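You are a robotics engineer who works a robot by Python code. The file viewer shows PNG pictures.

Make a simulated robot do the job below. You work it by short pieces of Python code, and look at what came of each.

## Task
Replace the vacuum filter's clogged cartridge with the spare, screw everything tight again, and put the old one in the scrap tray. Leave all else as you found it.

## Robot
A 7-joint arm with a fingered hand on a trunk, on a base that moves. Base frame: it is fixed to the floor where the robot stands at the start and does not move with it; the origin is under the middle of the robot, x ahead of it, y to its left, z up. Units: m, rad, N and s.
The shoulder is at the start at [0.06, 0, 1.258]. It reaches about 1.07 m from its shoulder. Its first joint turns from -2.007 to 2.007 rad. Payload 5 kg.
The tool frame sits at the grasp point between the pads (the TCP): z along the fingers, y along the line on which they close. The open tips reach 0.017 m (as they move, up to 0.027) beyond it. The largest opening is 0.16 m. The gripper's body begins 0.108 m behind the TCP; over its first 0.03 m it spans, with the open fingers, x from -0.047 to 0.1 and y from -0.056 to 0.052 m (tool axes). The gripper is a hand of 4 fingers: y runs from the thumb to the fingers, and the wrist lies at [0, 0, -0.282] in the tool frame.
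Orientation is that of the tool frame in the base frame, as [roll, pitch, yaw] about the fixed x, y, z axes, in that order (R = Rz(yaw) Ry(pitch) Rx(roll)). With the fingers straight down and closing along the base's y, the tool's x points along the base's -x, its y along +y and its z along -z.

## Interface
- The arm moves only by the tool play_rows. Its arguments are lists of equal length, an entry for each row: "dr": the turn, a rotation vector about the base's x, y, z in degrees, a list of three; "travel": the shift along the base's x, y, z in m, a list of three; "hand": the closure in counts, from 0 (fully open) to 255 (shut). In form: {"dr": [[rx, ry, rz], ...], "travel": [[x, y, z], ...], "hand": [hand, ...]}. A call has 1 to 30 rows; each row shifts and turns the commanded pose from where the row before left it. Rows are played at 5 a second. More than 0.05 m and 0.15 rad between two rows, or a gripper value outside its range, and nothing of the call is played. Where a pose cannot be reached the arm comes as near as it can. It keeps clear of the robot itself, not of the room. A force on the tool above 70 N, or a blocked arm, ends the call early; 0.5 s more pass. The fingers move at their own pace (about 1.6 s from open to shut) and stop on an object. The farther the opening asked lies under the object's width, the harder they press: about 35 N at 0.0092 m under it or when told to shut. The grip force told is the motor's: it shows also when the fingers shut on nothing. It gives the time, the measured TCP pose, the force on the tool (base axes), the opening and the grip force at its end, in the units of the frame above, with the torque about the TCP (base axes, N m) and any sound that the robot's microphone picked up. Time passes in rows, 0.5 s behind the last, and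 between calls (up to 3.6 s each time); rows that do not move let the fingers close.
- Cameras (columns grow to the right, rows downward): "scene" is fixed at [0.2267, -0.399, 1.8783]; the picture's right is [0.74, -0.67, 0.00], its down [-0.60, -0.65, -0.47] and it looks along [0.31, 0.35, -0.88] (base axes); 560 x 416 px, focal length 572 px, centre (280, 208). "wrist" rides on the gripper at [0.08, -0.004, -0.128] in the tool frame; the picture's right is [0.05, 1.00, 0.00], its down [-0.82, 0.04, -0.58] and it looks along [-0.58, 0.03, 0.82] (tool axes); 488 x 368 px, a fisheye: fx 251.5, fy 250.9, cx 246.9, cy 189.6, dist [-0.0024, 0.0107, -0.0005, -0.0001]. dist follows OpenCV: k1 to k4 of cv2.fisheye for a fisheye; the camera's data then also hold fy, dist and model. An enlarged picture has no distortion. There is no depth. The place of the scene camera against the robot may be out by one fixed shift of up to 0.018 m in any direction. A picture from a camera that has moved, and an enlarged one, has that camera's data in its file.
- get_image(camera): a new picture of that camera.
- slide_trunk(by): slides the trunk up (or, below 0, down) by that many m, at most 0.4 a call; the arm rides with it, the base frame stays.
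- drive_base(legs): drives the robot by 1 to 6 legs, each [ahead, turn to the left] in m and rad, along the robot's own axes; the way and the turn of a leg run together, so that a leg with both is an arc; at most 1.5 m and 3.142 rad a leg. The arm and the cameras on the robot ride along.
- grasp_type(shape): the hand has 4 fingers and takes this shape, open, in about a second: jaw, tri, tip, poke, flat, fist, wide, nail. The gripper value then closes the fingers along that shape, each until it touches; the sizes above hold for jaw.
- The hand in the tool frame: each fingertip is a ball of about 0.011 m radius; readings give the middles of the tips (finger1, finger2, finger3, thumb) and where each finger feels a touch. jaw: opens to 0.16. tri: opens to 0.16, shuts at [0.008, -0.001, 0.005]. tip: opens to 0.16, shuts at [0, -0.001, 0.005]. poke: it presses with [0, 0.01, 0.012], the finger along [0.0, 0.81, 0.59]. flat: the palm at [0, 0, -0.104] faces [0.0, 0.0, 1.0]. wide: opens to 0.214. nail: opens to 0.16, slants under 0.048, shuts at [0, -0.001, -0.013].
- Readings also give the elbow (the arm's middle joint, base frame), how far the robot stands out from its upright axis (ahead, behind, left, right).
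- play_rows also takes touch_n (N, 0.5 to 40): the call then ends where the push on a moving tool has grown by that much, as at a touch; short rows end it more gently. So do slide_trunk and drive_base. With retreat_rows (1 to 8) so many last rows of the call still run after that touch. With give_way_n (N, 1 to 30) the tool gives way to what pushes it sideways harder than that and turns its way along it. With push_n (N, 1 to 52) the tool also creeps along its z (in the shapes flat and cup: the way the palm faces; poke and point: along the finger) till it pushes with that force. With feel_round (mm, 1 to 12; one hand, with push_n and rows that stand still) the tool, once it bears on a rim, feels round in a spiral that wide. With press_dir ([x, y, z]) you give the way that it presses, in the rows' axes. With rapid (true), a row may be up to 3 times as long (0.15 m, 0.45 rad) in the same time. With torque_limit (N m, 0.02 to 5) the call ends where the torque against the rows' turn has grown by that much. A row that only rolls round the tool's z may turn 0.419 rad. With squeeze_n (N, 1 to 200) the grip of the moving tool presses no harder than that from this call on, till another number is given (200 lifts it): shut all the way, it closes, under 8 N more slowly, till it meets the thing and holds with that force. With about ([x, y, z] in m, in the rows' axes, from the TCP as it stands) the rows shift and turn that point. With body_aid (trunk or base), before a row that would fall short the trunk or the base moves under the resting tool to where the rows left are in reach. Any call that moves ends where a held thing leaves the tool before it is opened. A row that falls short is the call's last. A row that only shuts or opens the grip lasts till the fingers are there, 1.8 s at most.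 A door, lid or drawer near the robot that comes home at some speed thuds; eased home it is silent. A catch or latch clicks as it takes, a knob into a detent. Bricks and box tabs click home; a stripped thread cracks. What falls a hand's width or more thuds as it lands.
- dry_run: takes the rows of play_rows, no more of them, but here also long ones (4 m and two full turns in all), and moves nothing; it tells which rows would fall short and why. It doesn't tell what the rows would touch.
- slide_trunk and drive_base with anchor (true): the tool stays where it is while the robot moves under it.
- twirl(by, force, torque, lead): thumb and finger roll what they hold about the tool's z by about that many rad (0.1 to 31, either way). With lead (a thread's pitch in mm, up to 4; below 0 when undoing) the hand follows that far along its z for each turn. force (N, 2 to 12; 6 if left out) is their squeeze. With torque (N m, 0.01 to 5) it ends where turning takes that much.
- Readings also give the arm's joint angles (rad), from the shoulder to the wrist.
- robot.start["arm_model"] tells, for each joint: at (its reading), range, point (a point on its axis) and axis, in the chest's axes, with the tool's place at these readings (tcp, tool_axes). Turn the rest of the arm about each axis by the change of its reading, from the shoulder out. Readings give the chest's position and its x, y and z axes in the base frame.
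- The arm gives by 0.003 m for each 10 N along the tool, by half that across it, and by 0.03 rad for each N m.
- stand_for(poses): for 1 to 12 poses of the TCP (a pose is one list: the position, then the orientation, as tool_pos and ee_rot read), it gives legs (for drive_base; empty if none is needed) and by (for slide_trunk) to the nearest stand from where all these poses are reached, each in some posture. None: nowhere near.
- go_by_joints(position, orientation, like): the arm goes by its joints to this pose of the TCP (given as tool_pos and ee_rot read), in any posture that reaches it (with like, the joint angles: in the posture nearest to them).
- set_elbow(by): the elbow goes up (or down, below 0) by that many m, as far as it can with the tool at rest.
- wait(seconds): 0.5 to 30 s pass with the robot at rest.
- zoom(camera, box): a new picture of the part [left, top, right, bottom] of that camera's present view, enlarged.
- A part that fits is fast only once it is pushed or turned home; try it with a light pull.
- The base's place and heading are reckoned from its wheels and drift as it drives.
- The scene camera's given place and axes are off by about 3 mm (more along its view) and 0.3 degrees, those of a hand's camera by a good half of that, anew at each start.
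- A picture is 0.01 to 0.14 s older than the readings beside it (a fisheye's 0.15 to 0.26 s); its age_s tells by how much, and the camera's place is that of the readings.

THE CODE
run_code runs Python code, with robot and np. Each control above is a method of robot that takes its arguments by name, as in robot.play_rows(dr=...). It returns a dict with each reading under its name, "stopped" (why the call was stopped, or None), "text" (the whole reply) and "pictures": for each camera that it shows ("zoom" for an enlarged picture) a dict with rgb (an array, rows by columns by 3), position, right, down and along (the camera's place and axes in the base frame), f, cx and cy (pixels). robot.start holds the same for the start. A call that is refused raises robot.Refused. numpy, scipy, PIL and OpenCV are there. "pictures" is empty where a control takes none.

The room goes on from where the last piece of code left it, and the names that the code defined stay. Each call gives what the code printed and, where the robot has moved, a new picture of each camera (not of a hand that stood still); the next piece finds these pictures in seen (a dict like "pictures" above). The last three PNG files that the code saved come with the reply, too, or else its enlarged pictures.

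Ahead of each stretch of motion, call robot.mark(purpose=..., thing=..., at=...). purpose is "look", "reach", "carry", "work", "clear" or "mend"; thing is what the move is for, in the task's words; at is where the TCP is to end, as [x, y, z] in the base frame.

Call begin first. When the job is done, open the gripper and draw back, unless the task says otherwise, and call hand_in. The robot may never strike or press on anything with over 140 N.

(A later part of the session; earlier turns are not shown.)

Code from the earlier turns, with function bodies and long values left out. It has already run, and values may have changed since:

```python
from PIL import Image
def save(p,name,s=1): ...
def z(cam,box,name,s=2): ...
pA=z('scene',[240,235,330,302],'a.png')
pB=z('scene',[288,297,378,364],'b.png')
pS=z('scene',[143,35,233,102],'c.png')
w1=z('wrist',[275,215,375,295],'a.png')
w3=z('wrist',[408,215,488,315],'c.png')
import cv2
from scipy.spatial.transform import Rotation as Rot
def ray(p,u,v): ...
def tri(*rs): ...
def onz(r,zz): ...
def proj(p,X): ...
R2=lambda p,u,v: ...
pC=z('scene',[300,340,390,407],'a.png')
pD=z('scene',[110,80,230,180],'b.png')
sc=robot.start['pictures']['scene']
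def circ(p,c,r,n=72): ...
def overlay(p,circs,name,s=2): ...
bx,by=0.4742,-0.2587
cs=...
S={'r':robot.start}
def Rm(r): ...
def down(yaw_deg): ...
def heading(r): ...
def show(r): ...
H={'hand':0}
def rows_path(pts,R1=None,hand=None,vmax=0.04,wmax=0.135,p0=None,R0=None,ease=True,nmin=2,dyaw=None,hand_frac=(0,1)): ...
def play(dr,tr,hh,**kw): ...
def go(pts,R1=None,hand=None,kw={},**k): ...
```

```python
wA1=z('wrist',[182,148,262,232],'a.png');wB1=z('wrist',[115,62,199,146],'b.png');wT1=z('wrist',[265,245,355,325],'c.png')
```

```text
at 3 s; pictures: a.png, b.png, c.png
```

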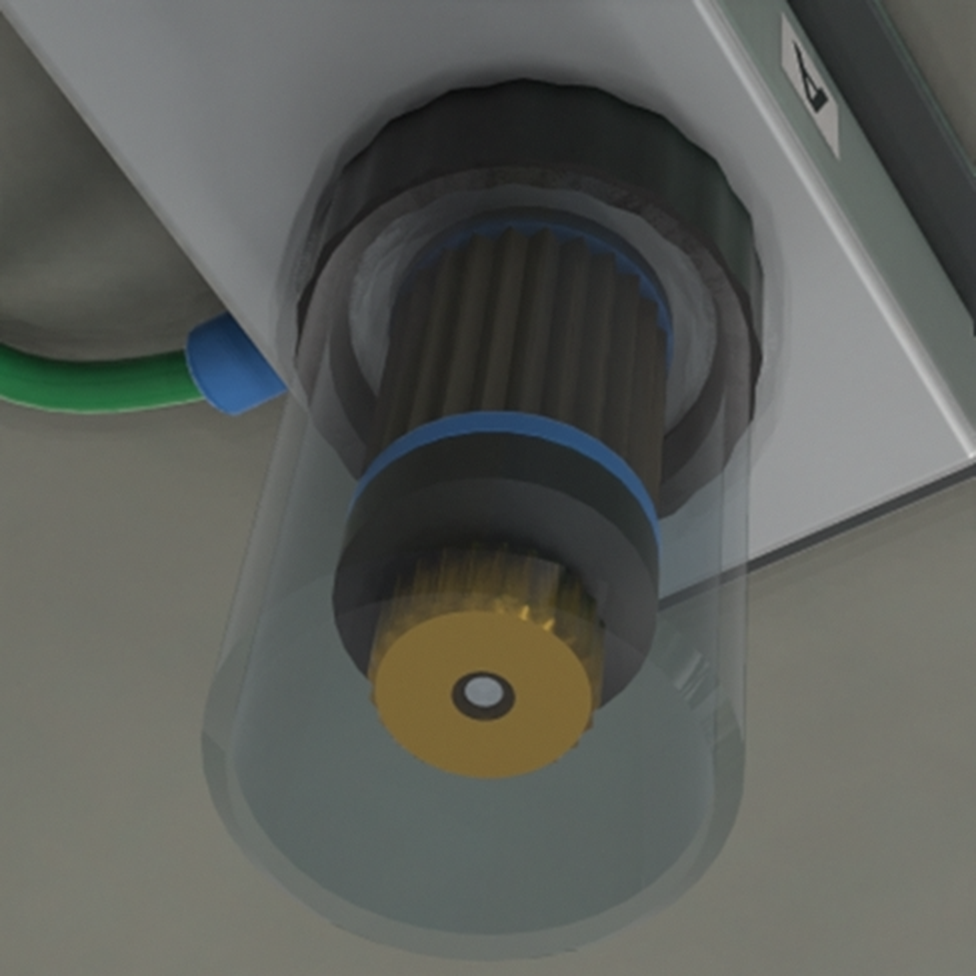

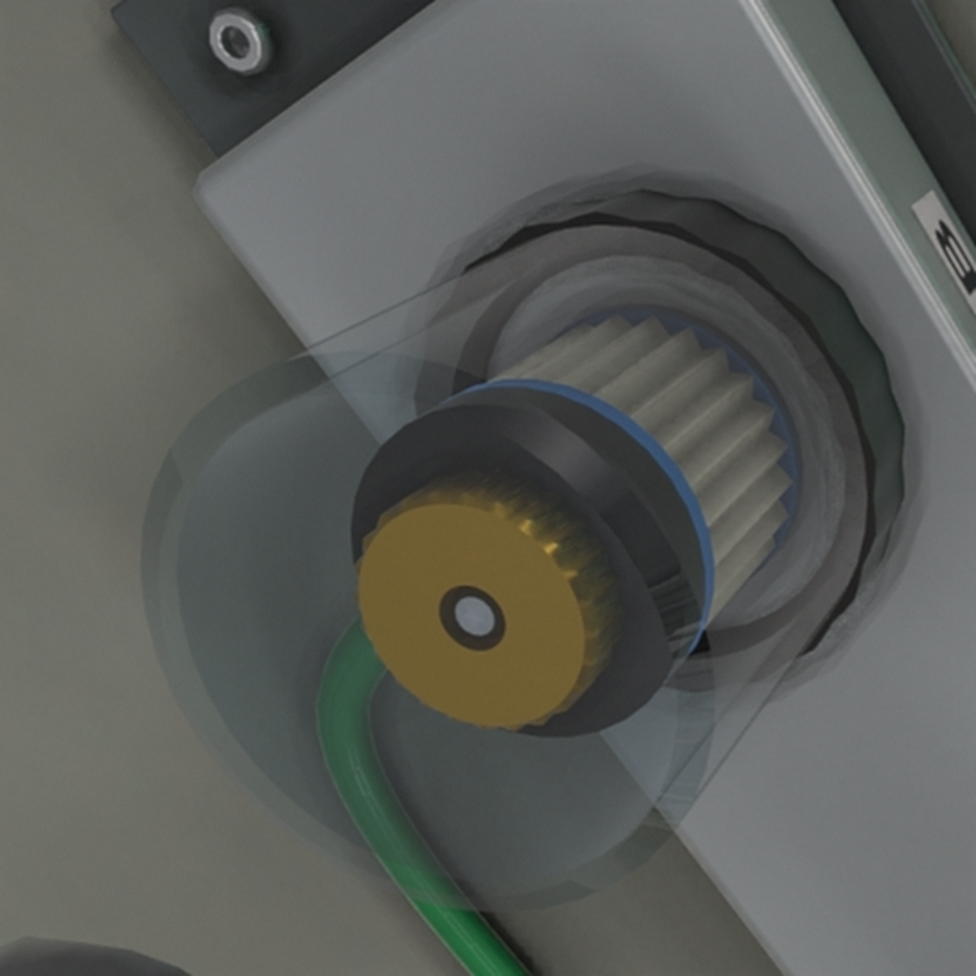

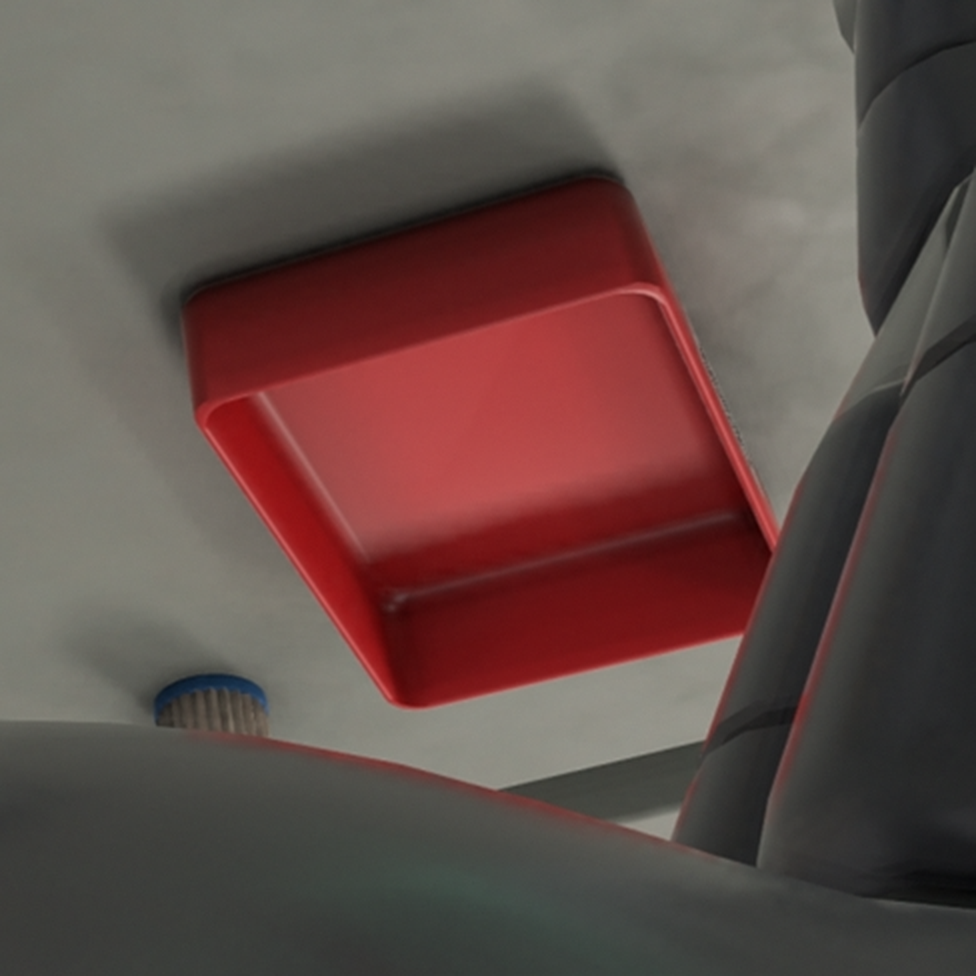

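```python
print('nutB w',tri(R2(w1,461,687),R2(wB1,472,618)),'with scene',tri(R2(pB,568,313),R2(wB1,472,618)))
XA,e=tri(R2(pA,533,256),R2(wA1,483,696));print('nutA',XA,e)
print('bolt',tri(R2(w1,120,398),R2(wB1,237,41)))
r=go([[XA[0],XA[1],1.025]],down(250),hand=90,vmax=0.035)
wA2=z('wrist',[190,130,310,260],'a.png')
```

```text
nutB w (array([ 0.4601, -0.2662,  0.9765]), [0.0002, 0.0002]) with scene (array([ 0.4719, -0.2617,  0.9613]), [0.0058, 0.0058])
nutA [ 0.499  -0.107   0.9419] [0.0003, 0.0003]
bolt (array([ 0.4862, -0.3379,  0.8585]), [0.0003, 0.0003])
7 rows
t 5.1 pos [0.5017, -0.1053, 1.026] rot [3.138, -0.003, -1.922] head -110.1 F [-0.2, 0.2, 0.6] T [0.05, 0.01, 0.0] open 0.104 ff 0.1 
  q [-0.222, 0.454, -0.524, 2.098, 0.148, 0.791, 2.749] tips [[0.0305, 0.0608, 0.0053], [0.0001, 0.0605, 0.0061], [-0.0305, 0.0612, 0.006], [-0.0002, -0.065, 0.0039]] stopped None
  extra {"joints allow a turn about the tool's z of": [1.92, -6.283]}
at 5 s; pictures: scene, wrist, a.png
```

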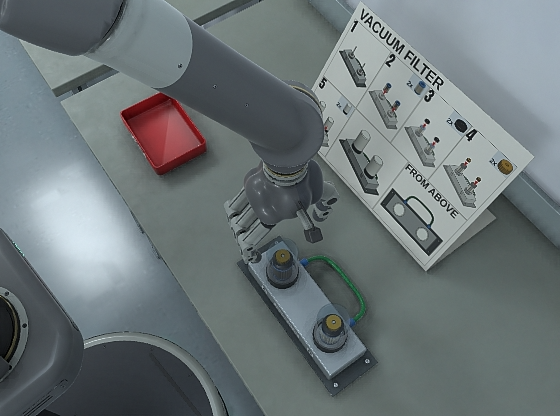

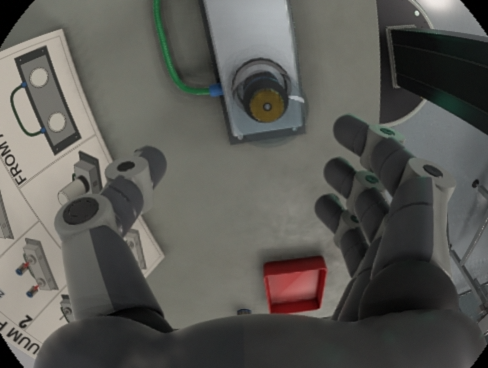

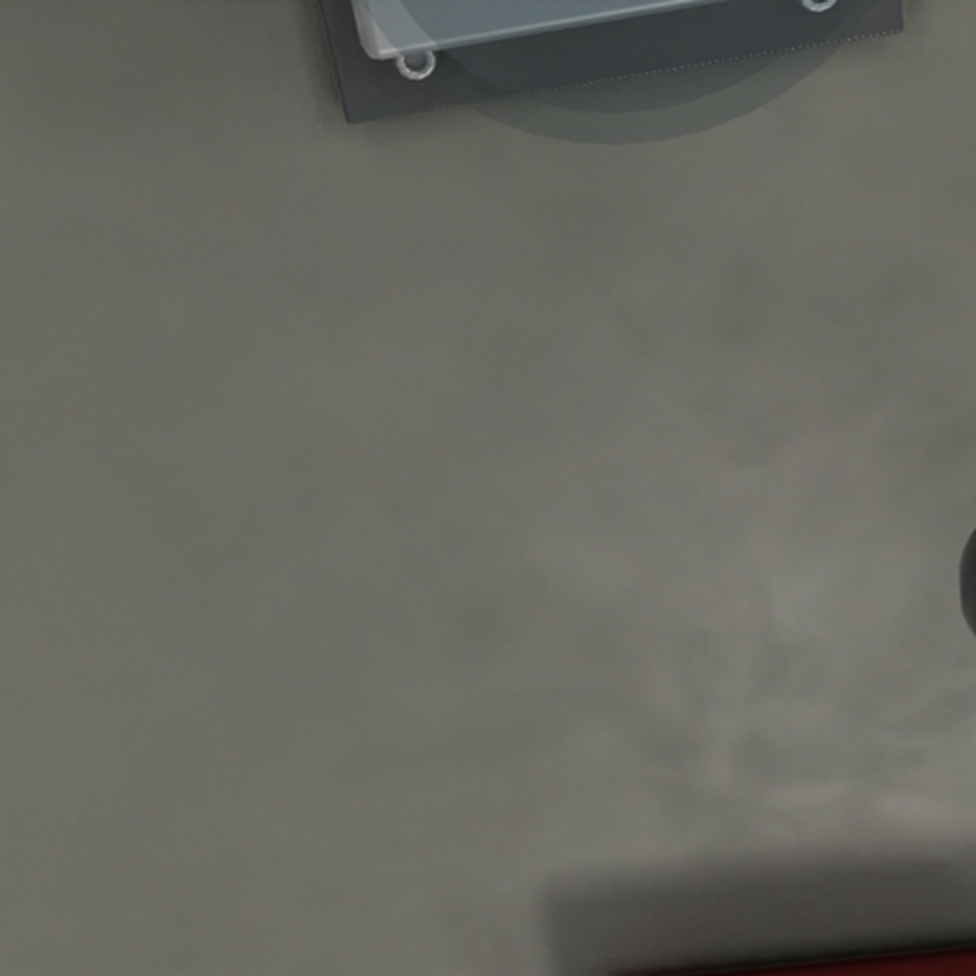

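```python
wA2=z('wrist',[215,50,315,150],'a.png');wT2=z('wrist',[230,245,335,325],'b.png')
print({k:v for k,v in wA2.items() if k!='rgb'})
print(S['r']['text'])
```

```text
{'position': array([ 0.4769, -0.1822,  1.1533]), 'right': array([-0.9553,  0.2956,  0.0035]), 'down': array([0.2433, 0.7795, 0.5772]), 'along': array([ 0.1679,  0.5523, -0.8166]), 'f': 1015.7, 'cx': 158.2, 'cy': 649.6, 'age_s': 0.161}
clock: 5.1
tool_pos: [0.5017, -0.1053, 1.026]
ee_rot: [3.138, -0.003, -1.922]
contact_force: [-0.2, 0.2, 0.6]
torque: [0.05, 0.01, 0.0]
opening: 0.104
finger_force: 0.1
shape: jaw
fingertips: [[0.0305, 0.0608, 0.0053], [0.0001, 0.0605, 0.0061], [-0.0305, 0.0612, 0.006], [-0.0002, -0.065, 0.0039]]
joint angles: [-0.222, 0.454, -0.524, 2.098, 0.148, 0.791, 2.749]
elbow: [0.2595, 0.0253, 1.5885]
joints allow a turn about the tool's z of: [1.92, -6.283]
trunk travel left (down, up): [-0.867, 0.123]
robot x, y, heading: [-0.0004, -0.0013, 0.001]
stands out: [0.597, 0.302, 0.345, 0.345]
chest position: [-0.0001, -0.0004, 1.259]
chest axes: [[1.0, 0.0, 0.0001], [0.0, 1.0, 0.0], [-0.0001, 0.0, 1.0]]
at 5 s; pictures: a.png, b.png
```

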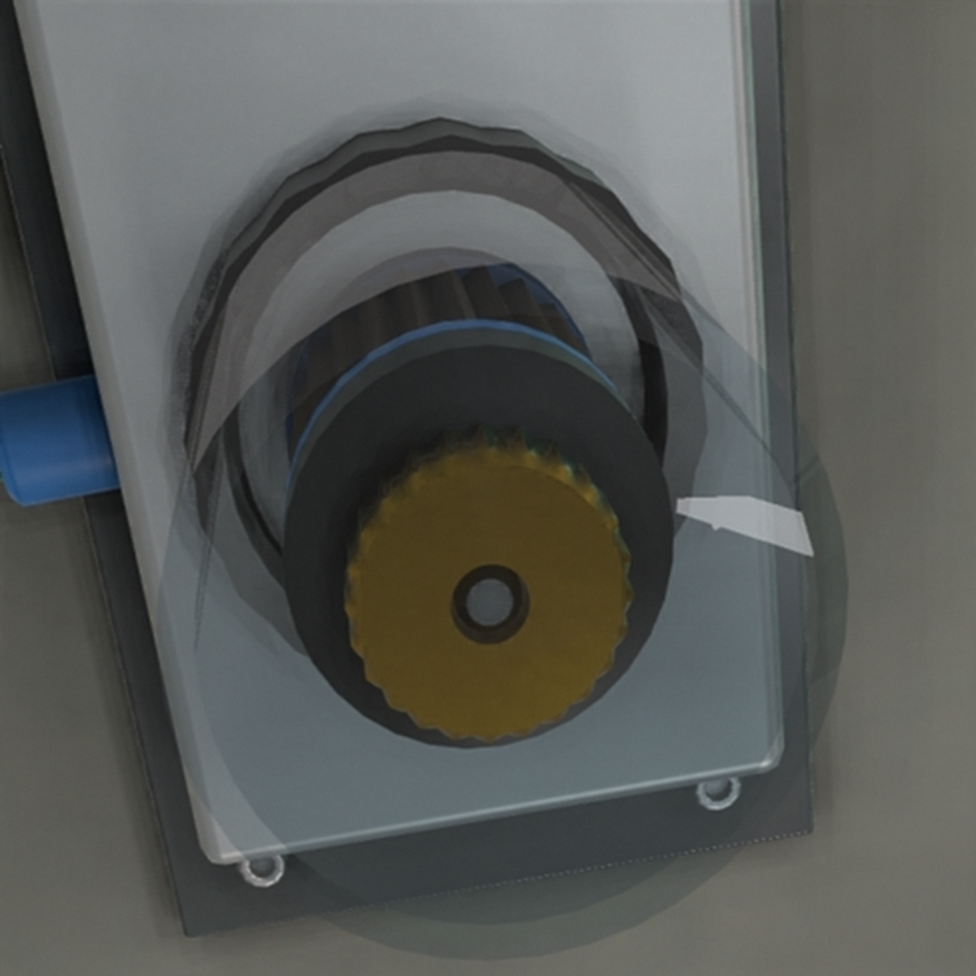

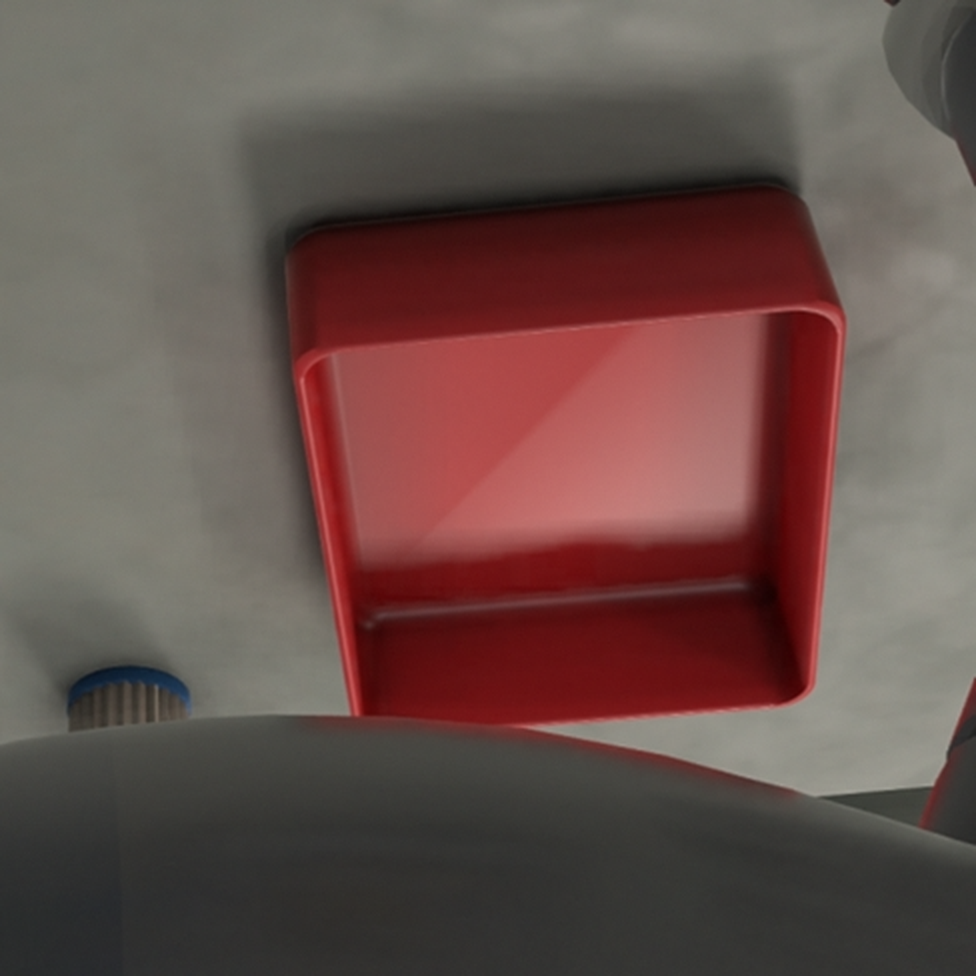

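```python
XA,e=tri(R2(wA2,490,603),R2(wA1,483,696));print('nutA',XA,e)
from scipy.optimize import least_squares
obs=[(R2(pA,533,256),[R2(wA2,490,603),R2(wA1,483,696)]),
     (R2(pB,568,313),[R2(w1,461,687),R2(wB1,472,618)]),
     (R2(pB,990,797),[R2(w1,120,398),R2(wB1,237,41)]),
     (R2(pS,535,308),[R2(w3,422,487)]),
     (R2(pA,80,340),[R2(wA2,718,791)]),(R2(pA,455,97),[R2(wA2,262,868)]),
     (R2(pC,446,561),[R2(w1,182,245)]),(R2(pA,490,8),[R2(wA2,188,936)]),(R2(pC,412,705),[R2(w1,157,190)])]
def res(s):
    out=[]
    for (o,d),ws in obs:
        rs=[(o+s,d)]+ws;X,_=tri(*rs)
        for oo,dd in rs: out+=list(np.cross(X-oo,dd)/np.linalg.norm(X-oo))
    return out
sh=least_squares(res,np.zeros(3)).x;print('shift',sh,np.linalg.norm(sh))
for (o,d),ws in obs: print(tri((o+sh,d),*ws))
ax,ay,zn=XA
cs=[([ax,ay,zn],0.012),([ax,ay,zn-0.012],0.012),([ax,ay,zn-0.015],0.018),([ax,ay,zn-0.023],0.018),([ax,ay,zn+0.013],0.027),([ax,ay,zn-0.087],0.03),([ax,ay,zn-0.072],0.03)]
overlay(wA1,cs,'a.png');overlay(wA2,cs,'b.png')
```

```text
nutA [ 0.4773 -0.1284  0.978 ] [0.0002, 0.0002]
shift [-0.0077 -0.0056 -0.013 ] 0.016127377773198108
(array([ 0.4773, -0.1283,  0.9779]), [0.0002, 0.0003, 0.0001])
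(array([ 0.46  , -0.2664,  0.9766]), [0.0004, 0.0003, 0.0002])
(array([ 0.4865, -0.3379,  0.8582]), [0.0002, 0.0004, 0.0004])
(array([0.6599, 0.3931, 0.8944]), [0.0019, 0.0019])
(array([ 0.4517, -0.0542,  0.8575]), [0.0, 0.0])
(array([ 0.5218, -0.0622,  0.8561]), [0.0001, 0.0001])
(array([ 0.417 , -0.3292,  0.8576]), [0.0001, 0.0001])
(array([ 0.5374, -0.0532,  0.8523]), [0.0, 0.0])
(array([ 0.4011, -0.3388,  0.8508]), [0.0005, 0.0005])
at 5 s; pictures: a.png, b.png
```

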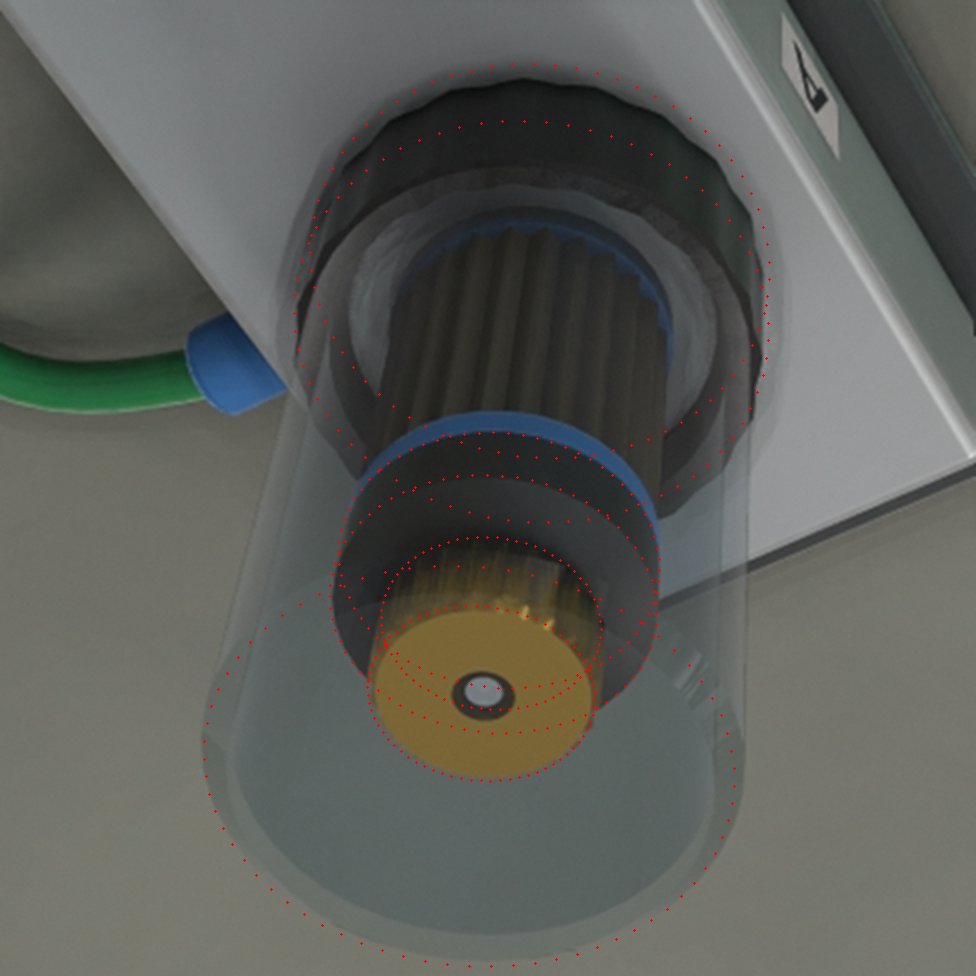

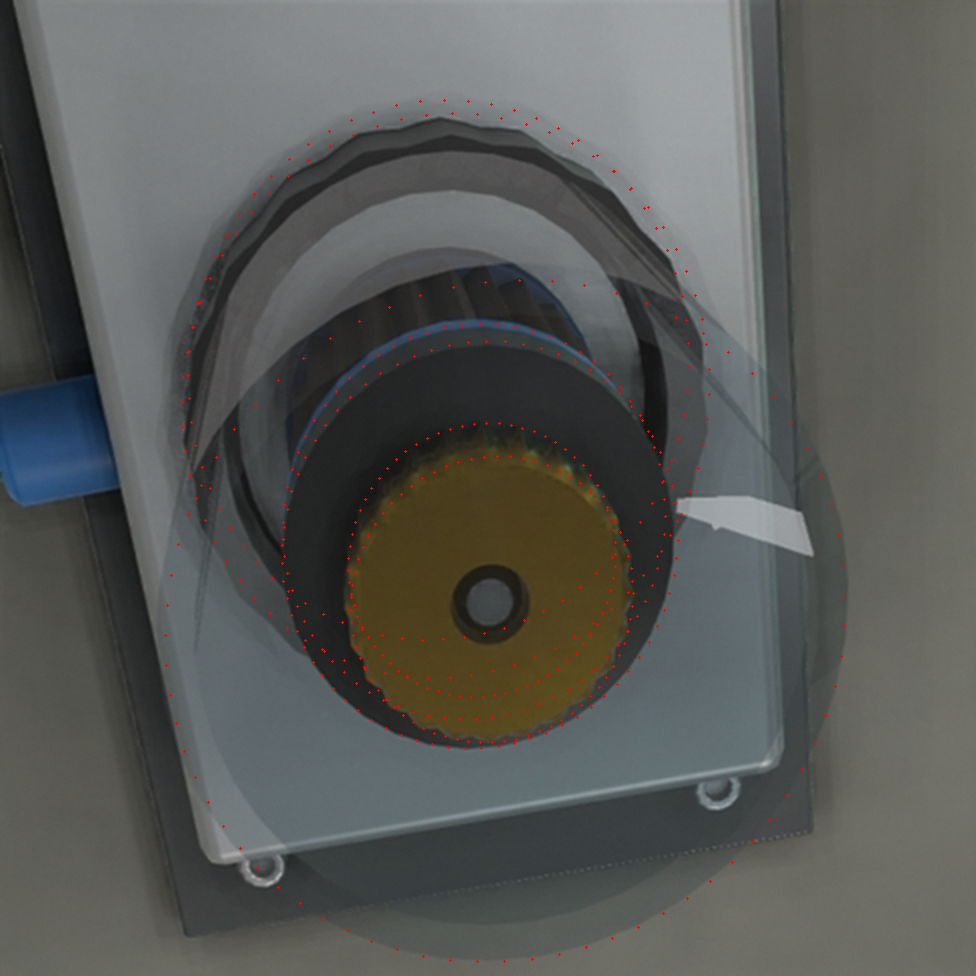

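```python
r=robot.get_image(camera='wrist');print(r.get('tool_pos'),r.get('ee_rot'))
if r.get('tool_pos') is not None: S['r']=r
AX=np.array([0.4773,-0.1284])
robot.mark(purpose='reach',thing='bowl of the clogged cartridge',at=[*AX,0.955])
r=go([[*AX,1.012],[*AX,0.955]],down(250),hand=115,vmax=0.018,hand_frac=(0.5,1))
wA3=z('wrist',[180,110,320,250],'a.png')
```

```text
None None
7 rows
t 7.0 pos [0.4771, -0.1299, 0.9537] rot [3.138, -0.001, -1.922] head -110.1 F [-0.9, -0.8, -1.3] T [0.04, 0.01, -0.01] open 0.0827 ff 0.1 
  q [-0.084, 0.576, -0.435, 2.159, 0.34, 0.588, 2.616] tips [[0.0301, 0.0519, 0.0059], [0.0, 0.0519, 0.0058], [-0.0305, 0.0526, 0.0058], [-0.0001, -0.0527, 0.0045]] stopped None
  extra {"joints allow a turn about the tool's z of": [1.571, -6.283]}
at 7 s; pictures: scene, wrist, a.png
```

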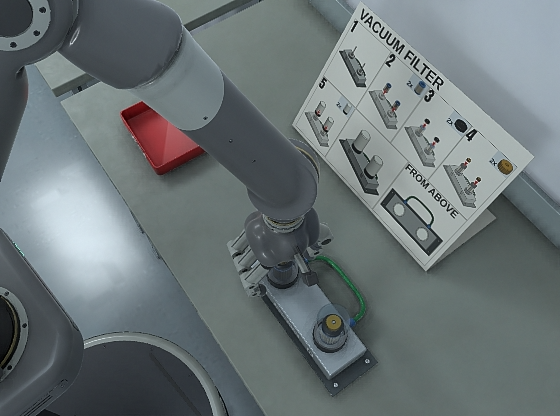

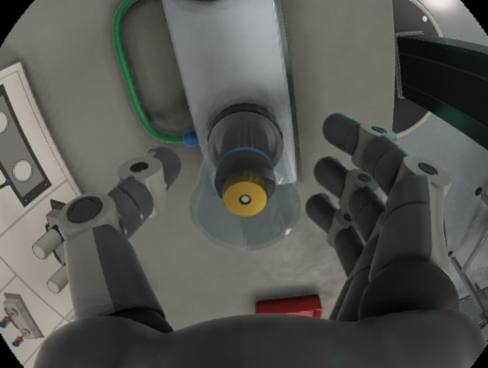

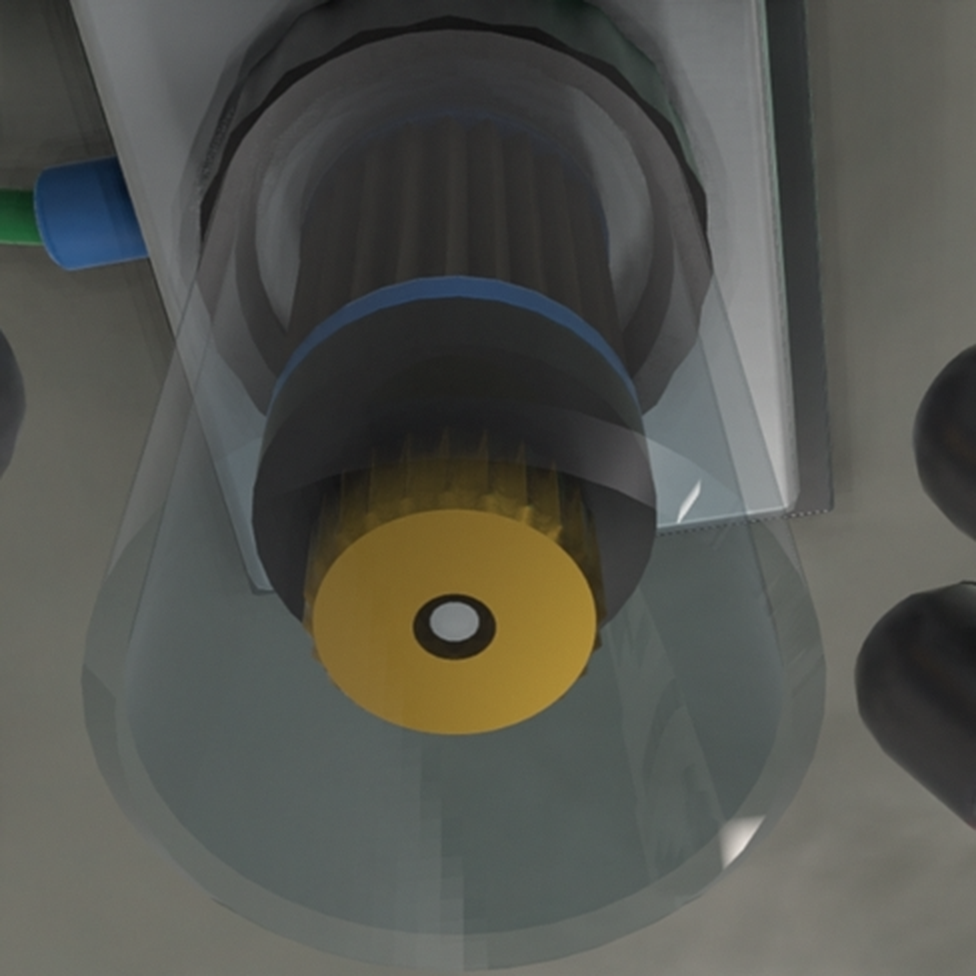

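```python
print(tri(R2(wA2,490,603),R2(wA1,483,696),R2(wA3,455,626)), onz(R2(wA3,455,626),0.978))
C={'p':np.array([0.4770,-0.1293,0.9535]),'R':down(250)}
def play(dr,tr,hh,**kw):
    r=robot.play_rows(dr=[list(map(float,x)) for x in dr],travel=[list(map(float,x)) for x in tr],hand=[int(h) for h in hh],**kw);H['hand']=hh[-1];show(r)
    if r['stopped'] or any(k in kw for k in('push_n','give_way_n')):
        C['p']=np.array(r['tool_pos']);C['R']=Rm(r)
    else:
        C['p']=C['p']+np.sum(tr,axis=0)
        for d in dr: C['R']=Rot.from_rotvec(np.radians(d))*C['R']
    print('  cmd',C['p'],'meas-cmd',np.array(r['tool_pos'])-C['p'],np.degrees((Rm(r)*C['R'].inv()).as_rotvec()))
    return r
def go(pts,R1=None,hand=None,kw={},**k):
    dr,tr,hh=rows_path(pts,R1,hand,p0=C['p'],R0=C['R'],**k);print(len(dr),'rows');return play(dr,tr,hh,**kw)
def sync(r):
    show(r);C['p']=np.array(r['tool_pos']);C['R']=Rm(r);return r
```

```text
(array([ 0.4773, -0.1283,  0.9774]), [0.0001, 0.0005, 0.0005]) [ 0.4768 -0.1294  0.978 ]
at 7 s; pictures: none, as the robot has not moved
```

```python
robot.mark(purpose='work',thing='bowl of the clogged cartridge (unscrew)',at=[0.4772,-0.1287,0.955])
r=play([[0,0,0]]*3,[[0.0001,0.001,0],[0,0,0],[0,0,0]],[150,255,255])
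print(r['text'])
```

```text
t 9.2 pos [0.4784, -0.1278, 0.9545] rot [3.138, 0.001, -1.914] head -109.7 F [0.1, 0.7, 0.0] T [0.0, -0.02, 0.04] open 0.0447 ff 0.0 
  q [-0.084, 0.576, -0.433, 2.157, 0.339, 0.588, 2.611] tips [[0.0298, 0.0241, 0.0059], [0.0005, 0.0353, 0.007], [-0.0297, 0.0245, 0.0073], [-0.0001, -0.0408, 0.0055]] stopped None
  extra {'mean force': [0.2, -0.04, -0.08], 'touch': [None, [-0.0008, 0.0265, 0.0073], [-0.0229, 0.0181, 0.0067], [-0.0008, -0.0282, 0.0053]], "joints allow a turn about the tool's z of": [1.571, -6.283]}
  cmd [ 0.4771 -0.1283  0.9535] meas-cmd [0.0013 0.0005 0.001 ] [0.1237 0.1742 0.336 ]
clock: 9.2
tool_pos: [0.4784, -0.1278, 0.9545]
ee_rot: [3.138, 0.001, -1.914]
contact_force: [0.1, 0.7, 0.0]
mean force: [0.2, -0.04, -0.08]
torque: [0.0, -0.02, 0.04]
opening: 0.0447
finger_force: 0.0
shape: jaw
fingertips: [[0.0298, 0.0241, 0.0059], [0.0005, 0.0353, 0.007], [-0.0297, 0.0245, 0.0073], [-0.0001, -0.0408, 0.0055]]
touch: [-, [-0.0008, 0.0265, 0.0073], [-0.0229, 0.0181, 0.0067], [-0.0008, -0.0282, 0.0053]]
joint angles: [-0.084, 0.576, -0.433, 2.157, 0.339, 0.588, 2.611]
elbow: [0.3015, 0.0035, 1.5639]
joints allow a turn about the tool's z of: [1.571, -6.283]
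trunk travel left (down, up): [-0.867, 0.123]
robot x, y, heading: [-0.0004, -0.0013, 0.001]
stands out: [0.566, 0.302, 0.345, 0.345]
chest position: [0.0001, -0.0004, 1.259]
chest axes: [[1.0, 0.0, -0.0001], [0.0, 1.0, 0.0], [0.0001, 0.0, 1.0]]
at 9 s; pictures: scene, wrist
```

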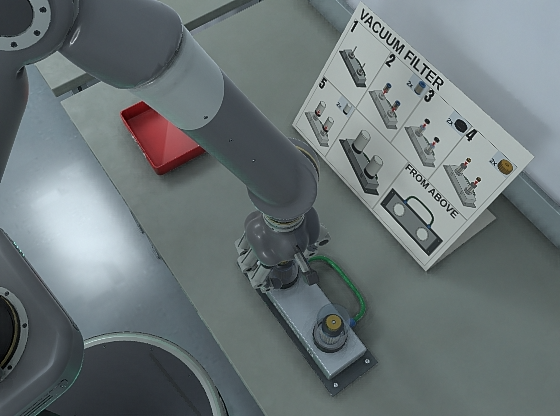

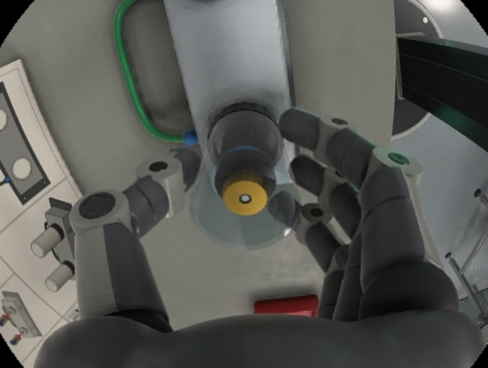

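```python
r=play([[0,0,0]]*2,[[0,0,0]]*2,[255]*2)
if r['finger_force']>15:
    for i in range(3):
        r=play([[0,0,2]],[[0,0,0]],[255],torque_limit=2.5)
```

```text
t 10.1 pos [0.4788, -0.1275, 0.9529] rot [3.136, 0.0, -1.914] head -109.7 F [1.7, -0.8, -0.1] T [0.04, 0.1, -0.03] open 0.0404 ff 35.0 
  q [-0.084, 0.578, -0.433, 2.155, 0.339, 0.588, 2.613] tips [[0.0297, 0.0162, 0.0068], [0.0003, 0.0351, 0.0062], [-0.0305, 0.0225, 0.006], [-0.0005, -0.0377, 0.0044]] stopped None
  extra {'mean force': [-0.11, 0.13, 0.2], 'touch': [[0.0241, 0.0124, 0.0056], [-0.0001, 0.0267, 0.0063], [-0.0227, 0.0177, 0.0057], [-0.0001, -0.0286, 0.0031]], "joints allow a turn about the tool's z of": [1.571, -6.283]}
  cmd [ 0.4771 -0.1283  0.9535] meas-cmd [ 0.0017  0.0008 -0.0006] [0.1087 0.3014 0.3359]
t 10.7 pos [0.4787, -0.1275, 0.9528] rot [3.136, -0.001, -1.89] head -108.3 F [3.5, 0.3, 0.4] T [0.05, 0.05, -0.4] open 0.04 ff 35.1 
  q [-0.077, 0.576, -0.426, 2.155, 0.335, 0.588, 2.59] tips [[0.0307, 0.0153, 0.0056], [0.0003, 0.0351, 0.0062], [-0.0301, 0.021, 0.0058], [-0.0005, -0.0377, 0.0044]] stopped None
  extra {'touch': [[0.0233, 0.0105, 0.0059], [0.0003, 0.0268, 0.006], [-0.0234, 0.0182, 0.0057], [0.0003, -0.0292, 0.0042]], "joints allow a turn about the tool's z of": [1.571, -6.283]}
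  cmd [ 0.4771 -0.1283  0.9535] meas-cmd [ 0.0016  0.0008 -0.0007] [ 0.0453  0.3223 -0.2892]
t 11.1 pos [0.4787, -0.1276, 0.9529] rot [3.135, 0.002, -1.859] head -106.5 F [3.0, 0.4, -0.4] T [0.03, 0.02, -0.39] open 0.04 ff 35.0 
  q [-0.07, 0.576, -0.419, 2.154, 0.326, 0.59, 2.566] tips [[0.0307, 0.0153, 0.0056], [0.0003, 0.0351, 0.0062], [-0.0301, 0.021, 0.0058], [-0.0005, -0.0377, 0.0044]] stopped None
  extra {'touch': [[0.0237, 0.0106, 0.006], [0.0001, 0.027, 0.006], [-0.0245, 0.0181, 0.0064], [-0.0003, -0.0296, 0.004]], "joints allow a turn about the tool's z of": [1.745, -6.283]}
  cmd [ 0.4771 -0.1283  0.9535] meas-cmd [ 0.0016  0.0007 -0.0006] [ 0.2158  0.3306 -0.5125]
t 11.5 pos [0.4787, -0.1276, 0.9529] rot [3.14, -0.001, -1.829] head -104.8 F [3.9, -1.0, 0.3] T [0.09, 0.11, -0.38] open 0.04 ff 35.5 
  q [-0.065, 0.572, -0.412, 2.157, 0.321, 0.579, 2.545] tips [[0.0307, 0.0153, 0.0056], [0.0003, 0.0351, 0.0062], [-0.0301, 0.021, 0.0058], [-0.0005, -0.0377, 0.0044]] stopped None
  extra {'touch': [[0.0249, 0.0108, 0.006], [-0.0003, 0.0268, 0.006], [-0.0244, 0.0179, 0.0062], [-0.0015, -0.0283, 0.0042]], "joints allow a turn about the tool's z of": [1.745, -6.283]}
  cmd [ 0.4771 -0.1283  0.9535] meas-cmd [ 0.0016  0.0007 -0.0006] [-0.0328  0.1026 -0.794 ]
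at 11 s; pictures: scene, wrist
```

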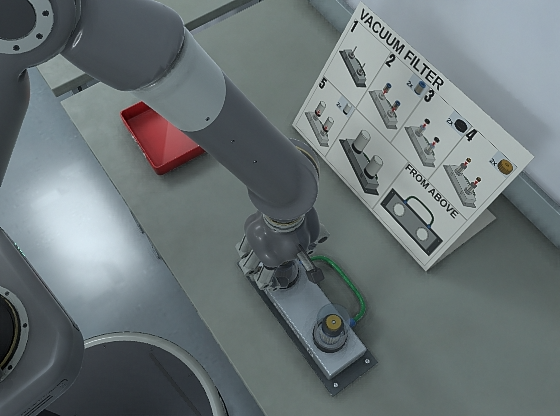

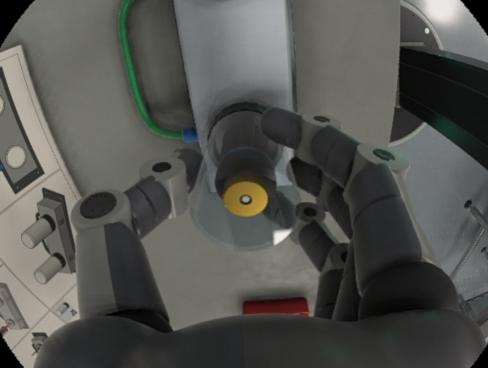

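```python
def turn_rows(deg,ct,pitch,step=20,first=None,shift=(0,0,0)):
    n=int(np.ceil(abs(deg)/step));w=np.ones(n)
    if n>=3: 
        n+=1;w=np.ones(n);w[0]=w[-1]=0.5
    w/=w.sum();dr=[];tr=[];R=C['R']
    for wi in w:
        d=deg*wi;R2_=Rot.from_rotvec([0,0,np.radians(d)])*R
        t=R.apply(ct)-R2_.apply(ct);t[2]=pitch*d/360;t=t+np.array(shift)*wi
        dr.append([0,0,d]);tr.append(t);R=R2_
    return dr,tr
ct=np.array([-0.0015,-0.0009,0])
views=[]
dr,tr=turn_rows(90,ct,0.002,step=15,shift=(0.0004,0,0))
r=play(dr+[[0,0,0]]*2,tr+[[0,0,0]]*2,[255]*(len(dr)+2),torque_limit=1.5)
views.append(z('wrist',[180,100,320,240],'a.png'))
```

```text
t 13.3 pos [0.4807, -0.1294, 0.9538] rot [3.139, -0.002, -0.244] head -14.0 F [2.8, -0.3, 1.2] T [-0.16, 0.06, -0.03] open 0.0399 ff 34.6 
  q [0.276, 0.532, -0.023, 2.152, -0.117, 0.527, 1.372] tips [[0.0307, 0.0153, 0.0056], [0.0003, 0.0351, 0.0062], [-0.0301, 0.021, 0.0058], [-0.0005, -0.0377, 0.0044]] stopped None
  extra {'mean force': [2.75, 0.22, -0.05], 'touch': [[0.024, 0.0111, 0.0057], [0.0003, 0.0266, 0.0052], [-0.0231, 0.0175, 0.0068], [0.0, -0.029, 0.004]], "joints allow a turn about the tool's z of": [3.316, -5.061]}
  cmd [ 0.48   -0.1283  0.954 ] meas-cmd [ 0.0007 -0.0011 -0.0002] [-0.1718 -0.0753  0.0197]
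at 13 s; pictures: scene, wrist, a.png
```

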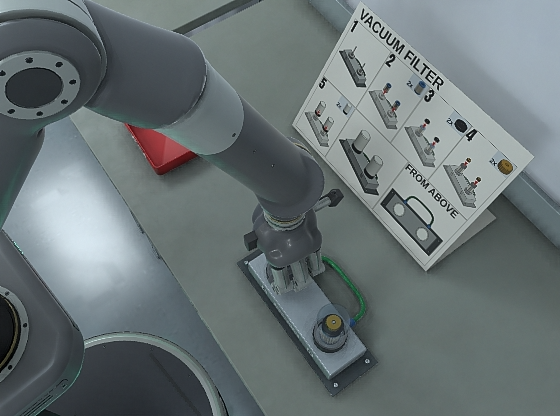

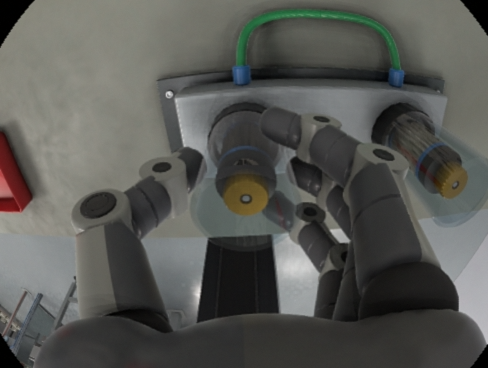

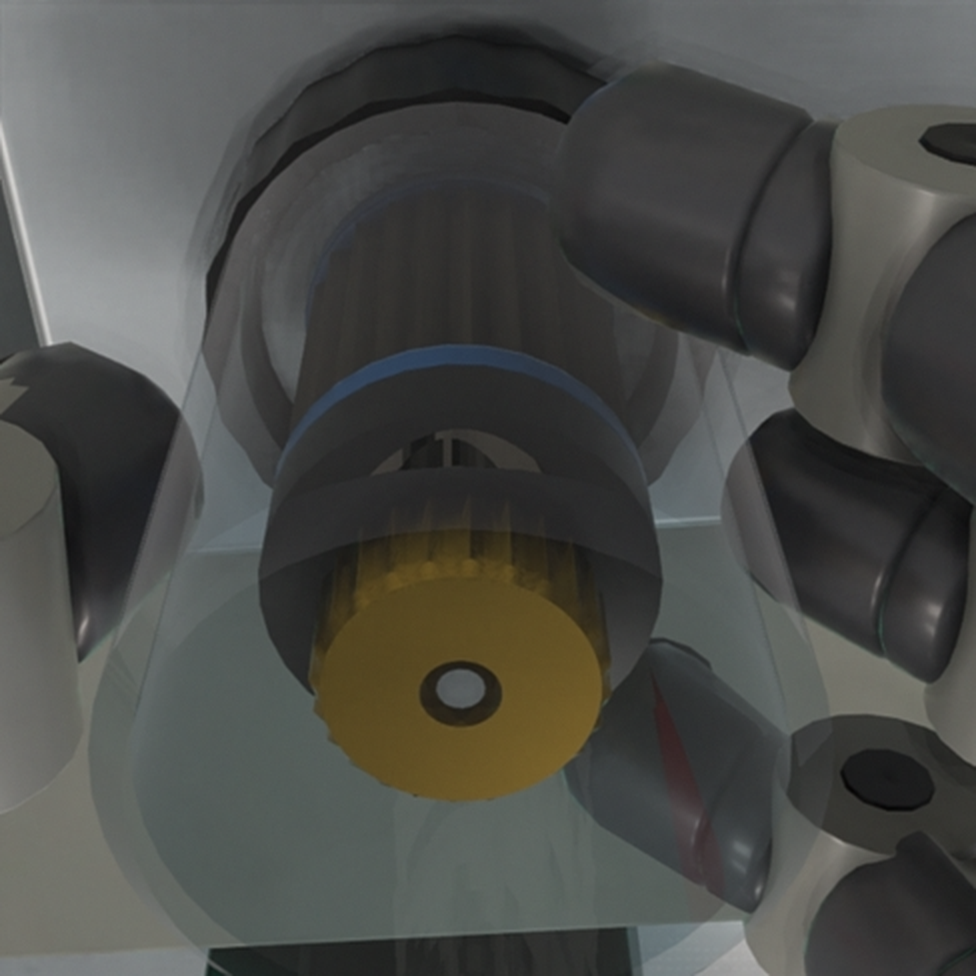

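```python
dr,tr=turn_rows(95,ct,0.002,step=20,shift=(0.0004,0,0))
r=play(dr+[[0,0,0]]*2,tr+[[0,0,0]]*2,[255]*(len(dr)+2),torque_limit=1.0)
views.append(z('wrist',[180,100,320,240],'a.png'))
```

```text
t 15.0 pos [0.4803, -0.1251, 0.9542] rot [3.135, 0.0, 1.426] head 81.7 F [4.0, -0.7, -0.1] T [-0.04, -0.14, 0.01] open 0.0399 ff 34.8 
  q [0.623, 0.562, 0.377, 2.159, -0.574, 0.564, 0.086] tips [[0.0307, 0.0153, 0.0056], [0.0003, 0.0351, 0.0062], [-0.0301, 0.021, 0.0058], [-0.0005, -0.0377, 0.0044]] stopped None
  extra {'mean force': [2.15, 0.31, 0.38], 'touch': [[0.0244, 0.0106, 0.0061], [0.0002, 0.0267, 0.0066], [-0.0236, 0.0181, 0.0061], [-0.0002, -0.0289, 0.0043]], "joints allow a turn about the tool's z of": [4.887, -3.491]}
  cmd [ 0.4803 -0.1257  0.9545] meas-cmd [ 0.      0.0006 -0.0003] [-0.0568 -0.3734  0.7038]
at 15 s; pictures: scene, wrist, a.png
```

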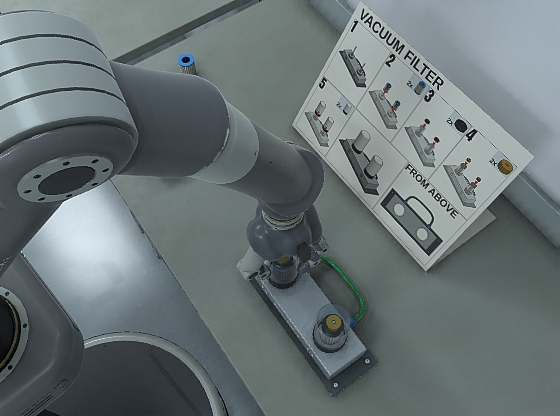

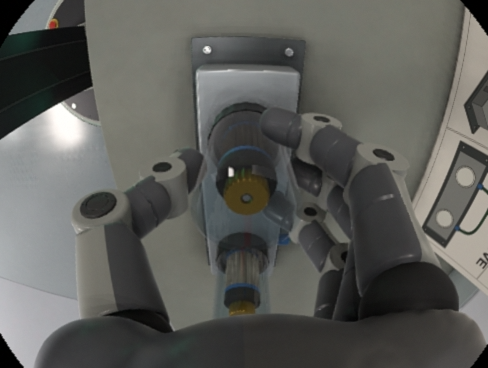

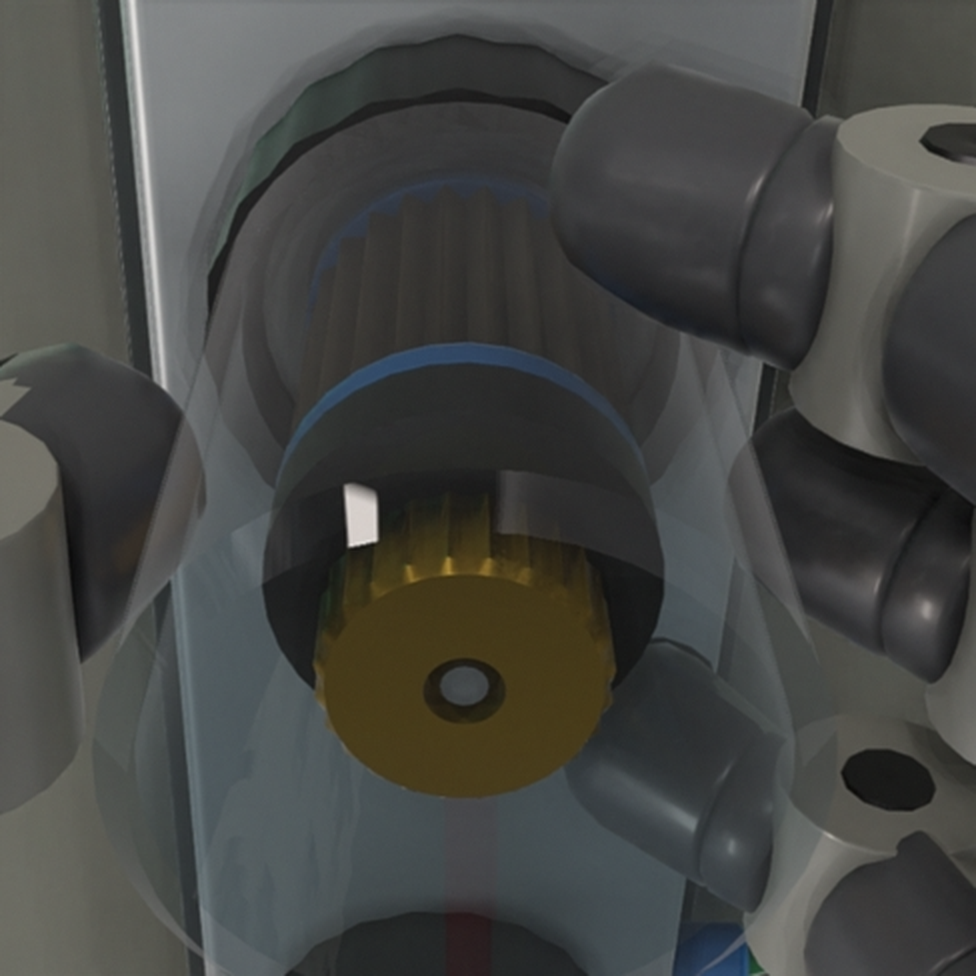

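```python
dr,tr=turn_rows(185,ct,0.002,step=22,shift=(0.0003,0,0.0012))
r=play(dr+[[0,0,0]]*2,tr+[[0,0,0]]*2,[255]*(len(dr)+2),torque_limit=1.0)
views.append(z('wrist',[180,100,320,240],'a.png'))
```

```text
t 17.5 pos [0.4792, -0.1293, 0.9546] rot [3.135, 0.001, -1.636] head -93.7 F [1.8, -1.6, -1.5] T [0.01, 0.05, -0.01] open 0.04 ff 35.3 
  q [1.079, 0.771, 0.916, 2.154, -1.208, 0.848, -2.777] tips [[0.0307, 0.0153, 0.0056], [0.0003, 0.0351, 0.0062], [-0.0301, 0.021, 0.0058], [-0.0005, -0.0377, 0.0044]] stopped None
  extra {'mean force': [1.82, -1.3, -0.67], 'touch': [[0.0237, 0.0109, 0.0064], [0.0001, 0.0271, 0.0058], [-0.0242, 0.0177, 0.0061], [0.0002, -0.0293, 0.004]], "joints allow a turn about the tool's z of": [6.283, -0.175]}
  cmd [ 0.4784 -0.1285  0.9568] meas-cmd [ 0.0008 -0.0008 -0.0022] [0.0826 0.373  0.2643]
at 18 s; pictures: scene, wrist, a.png
```

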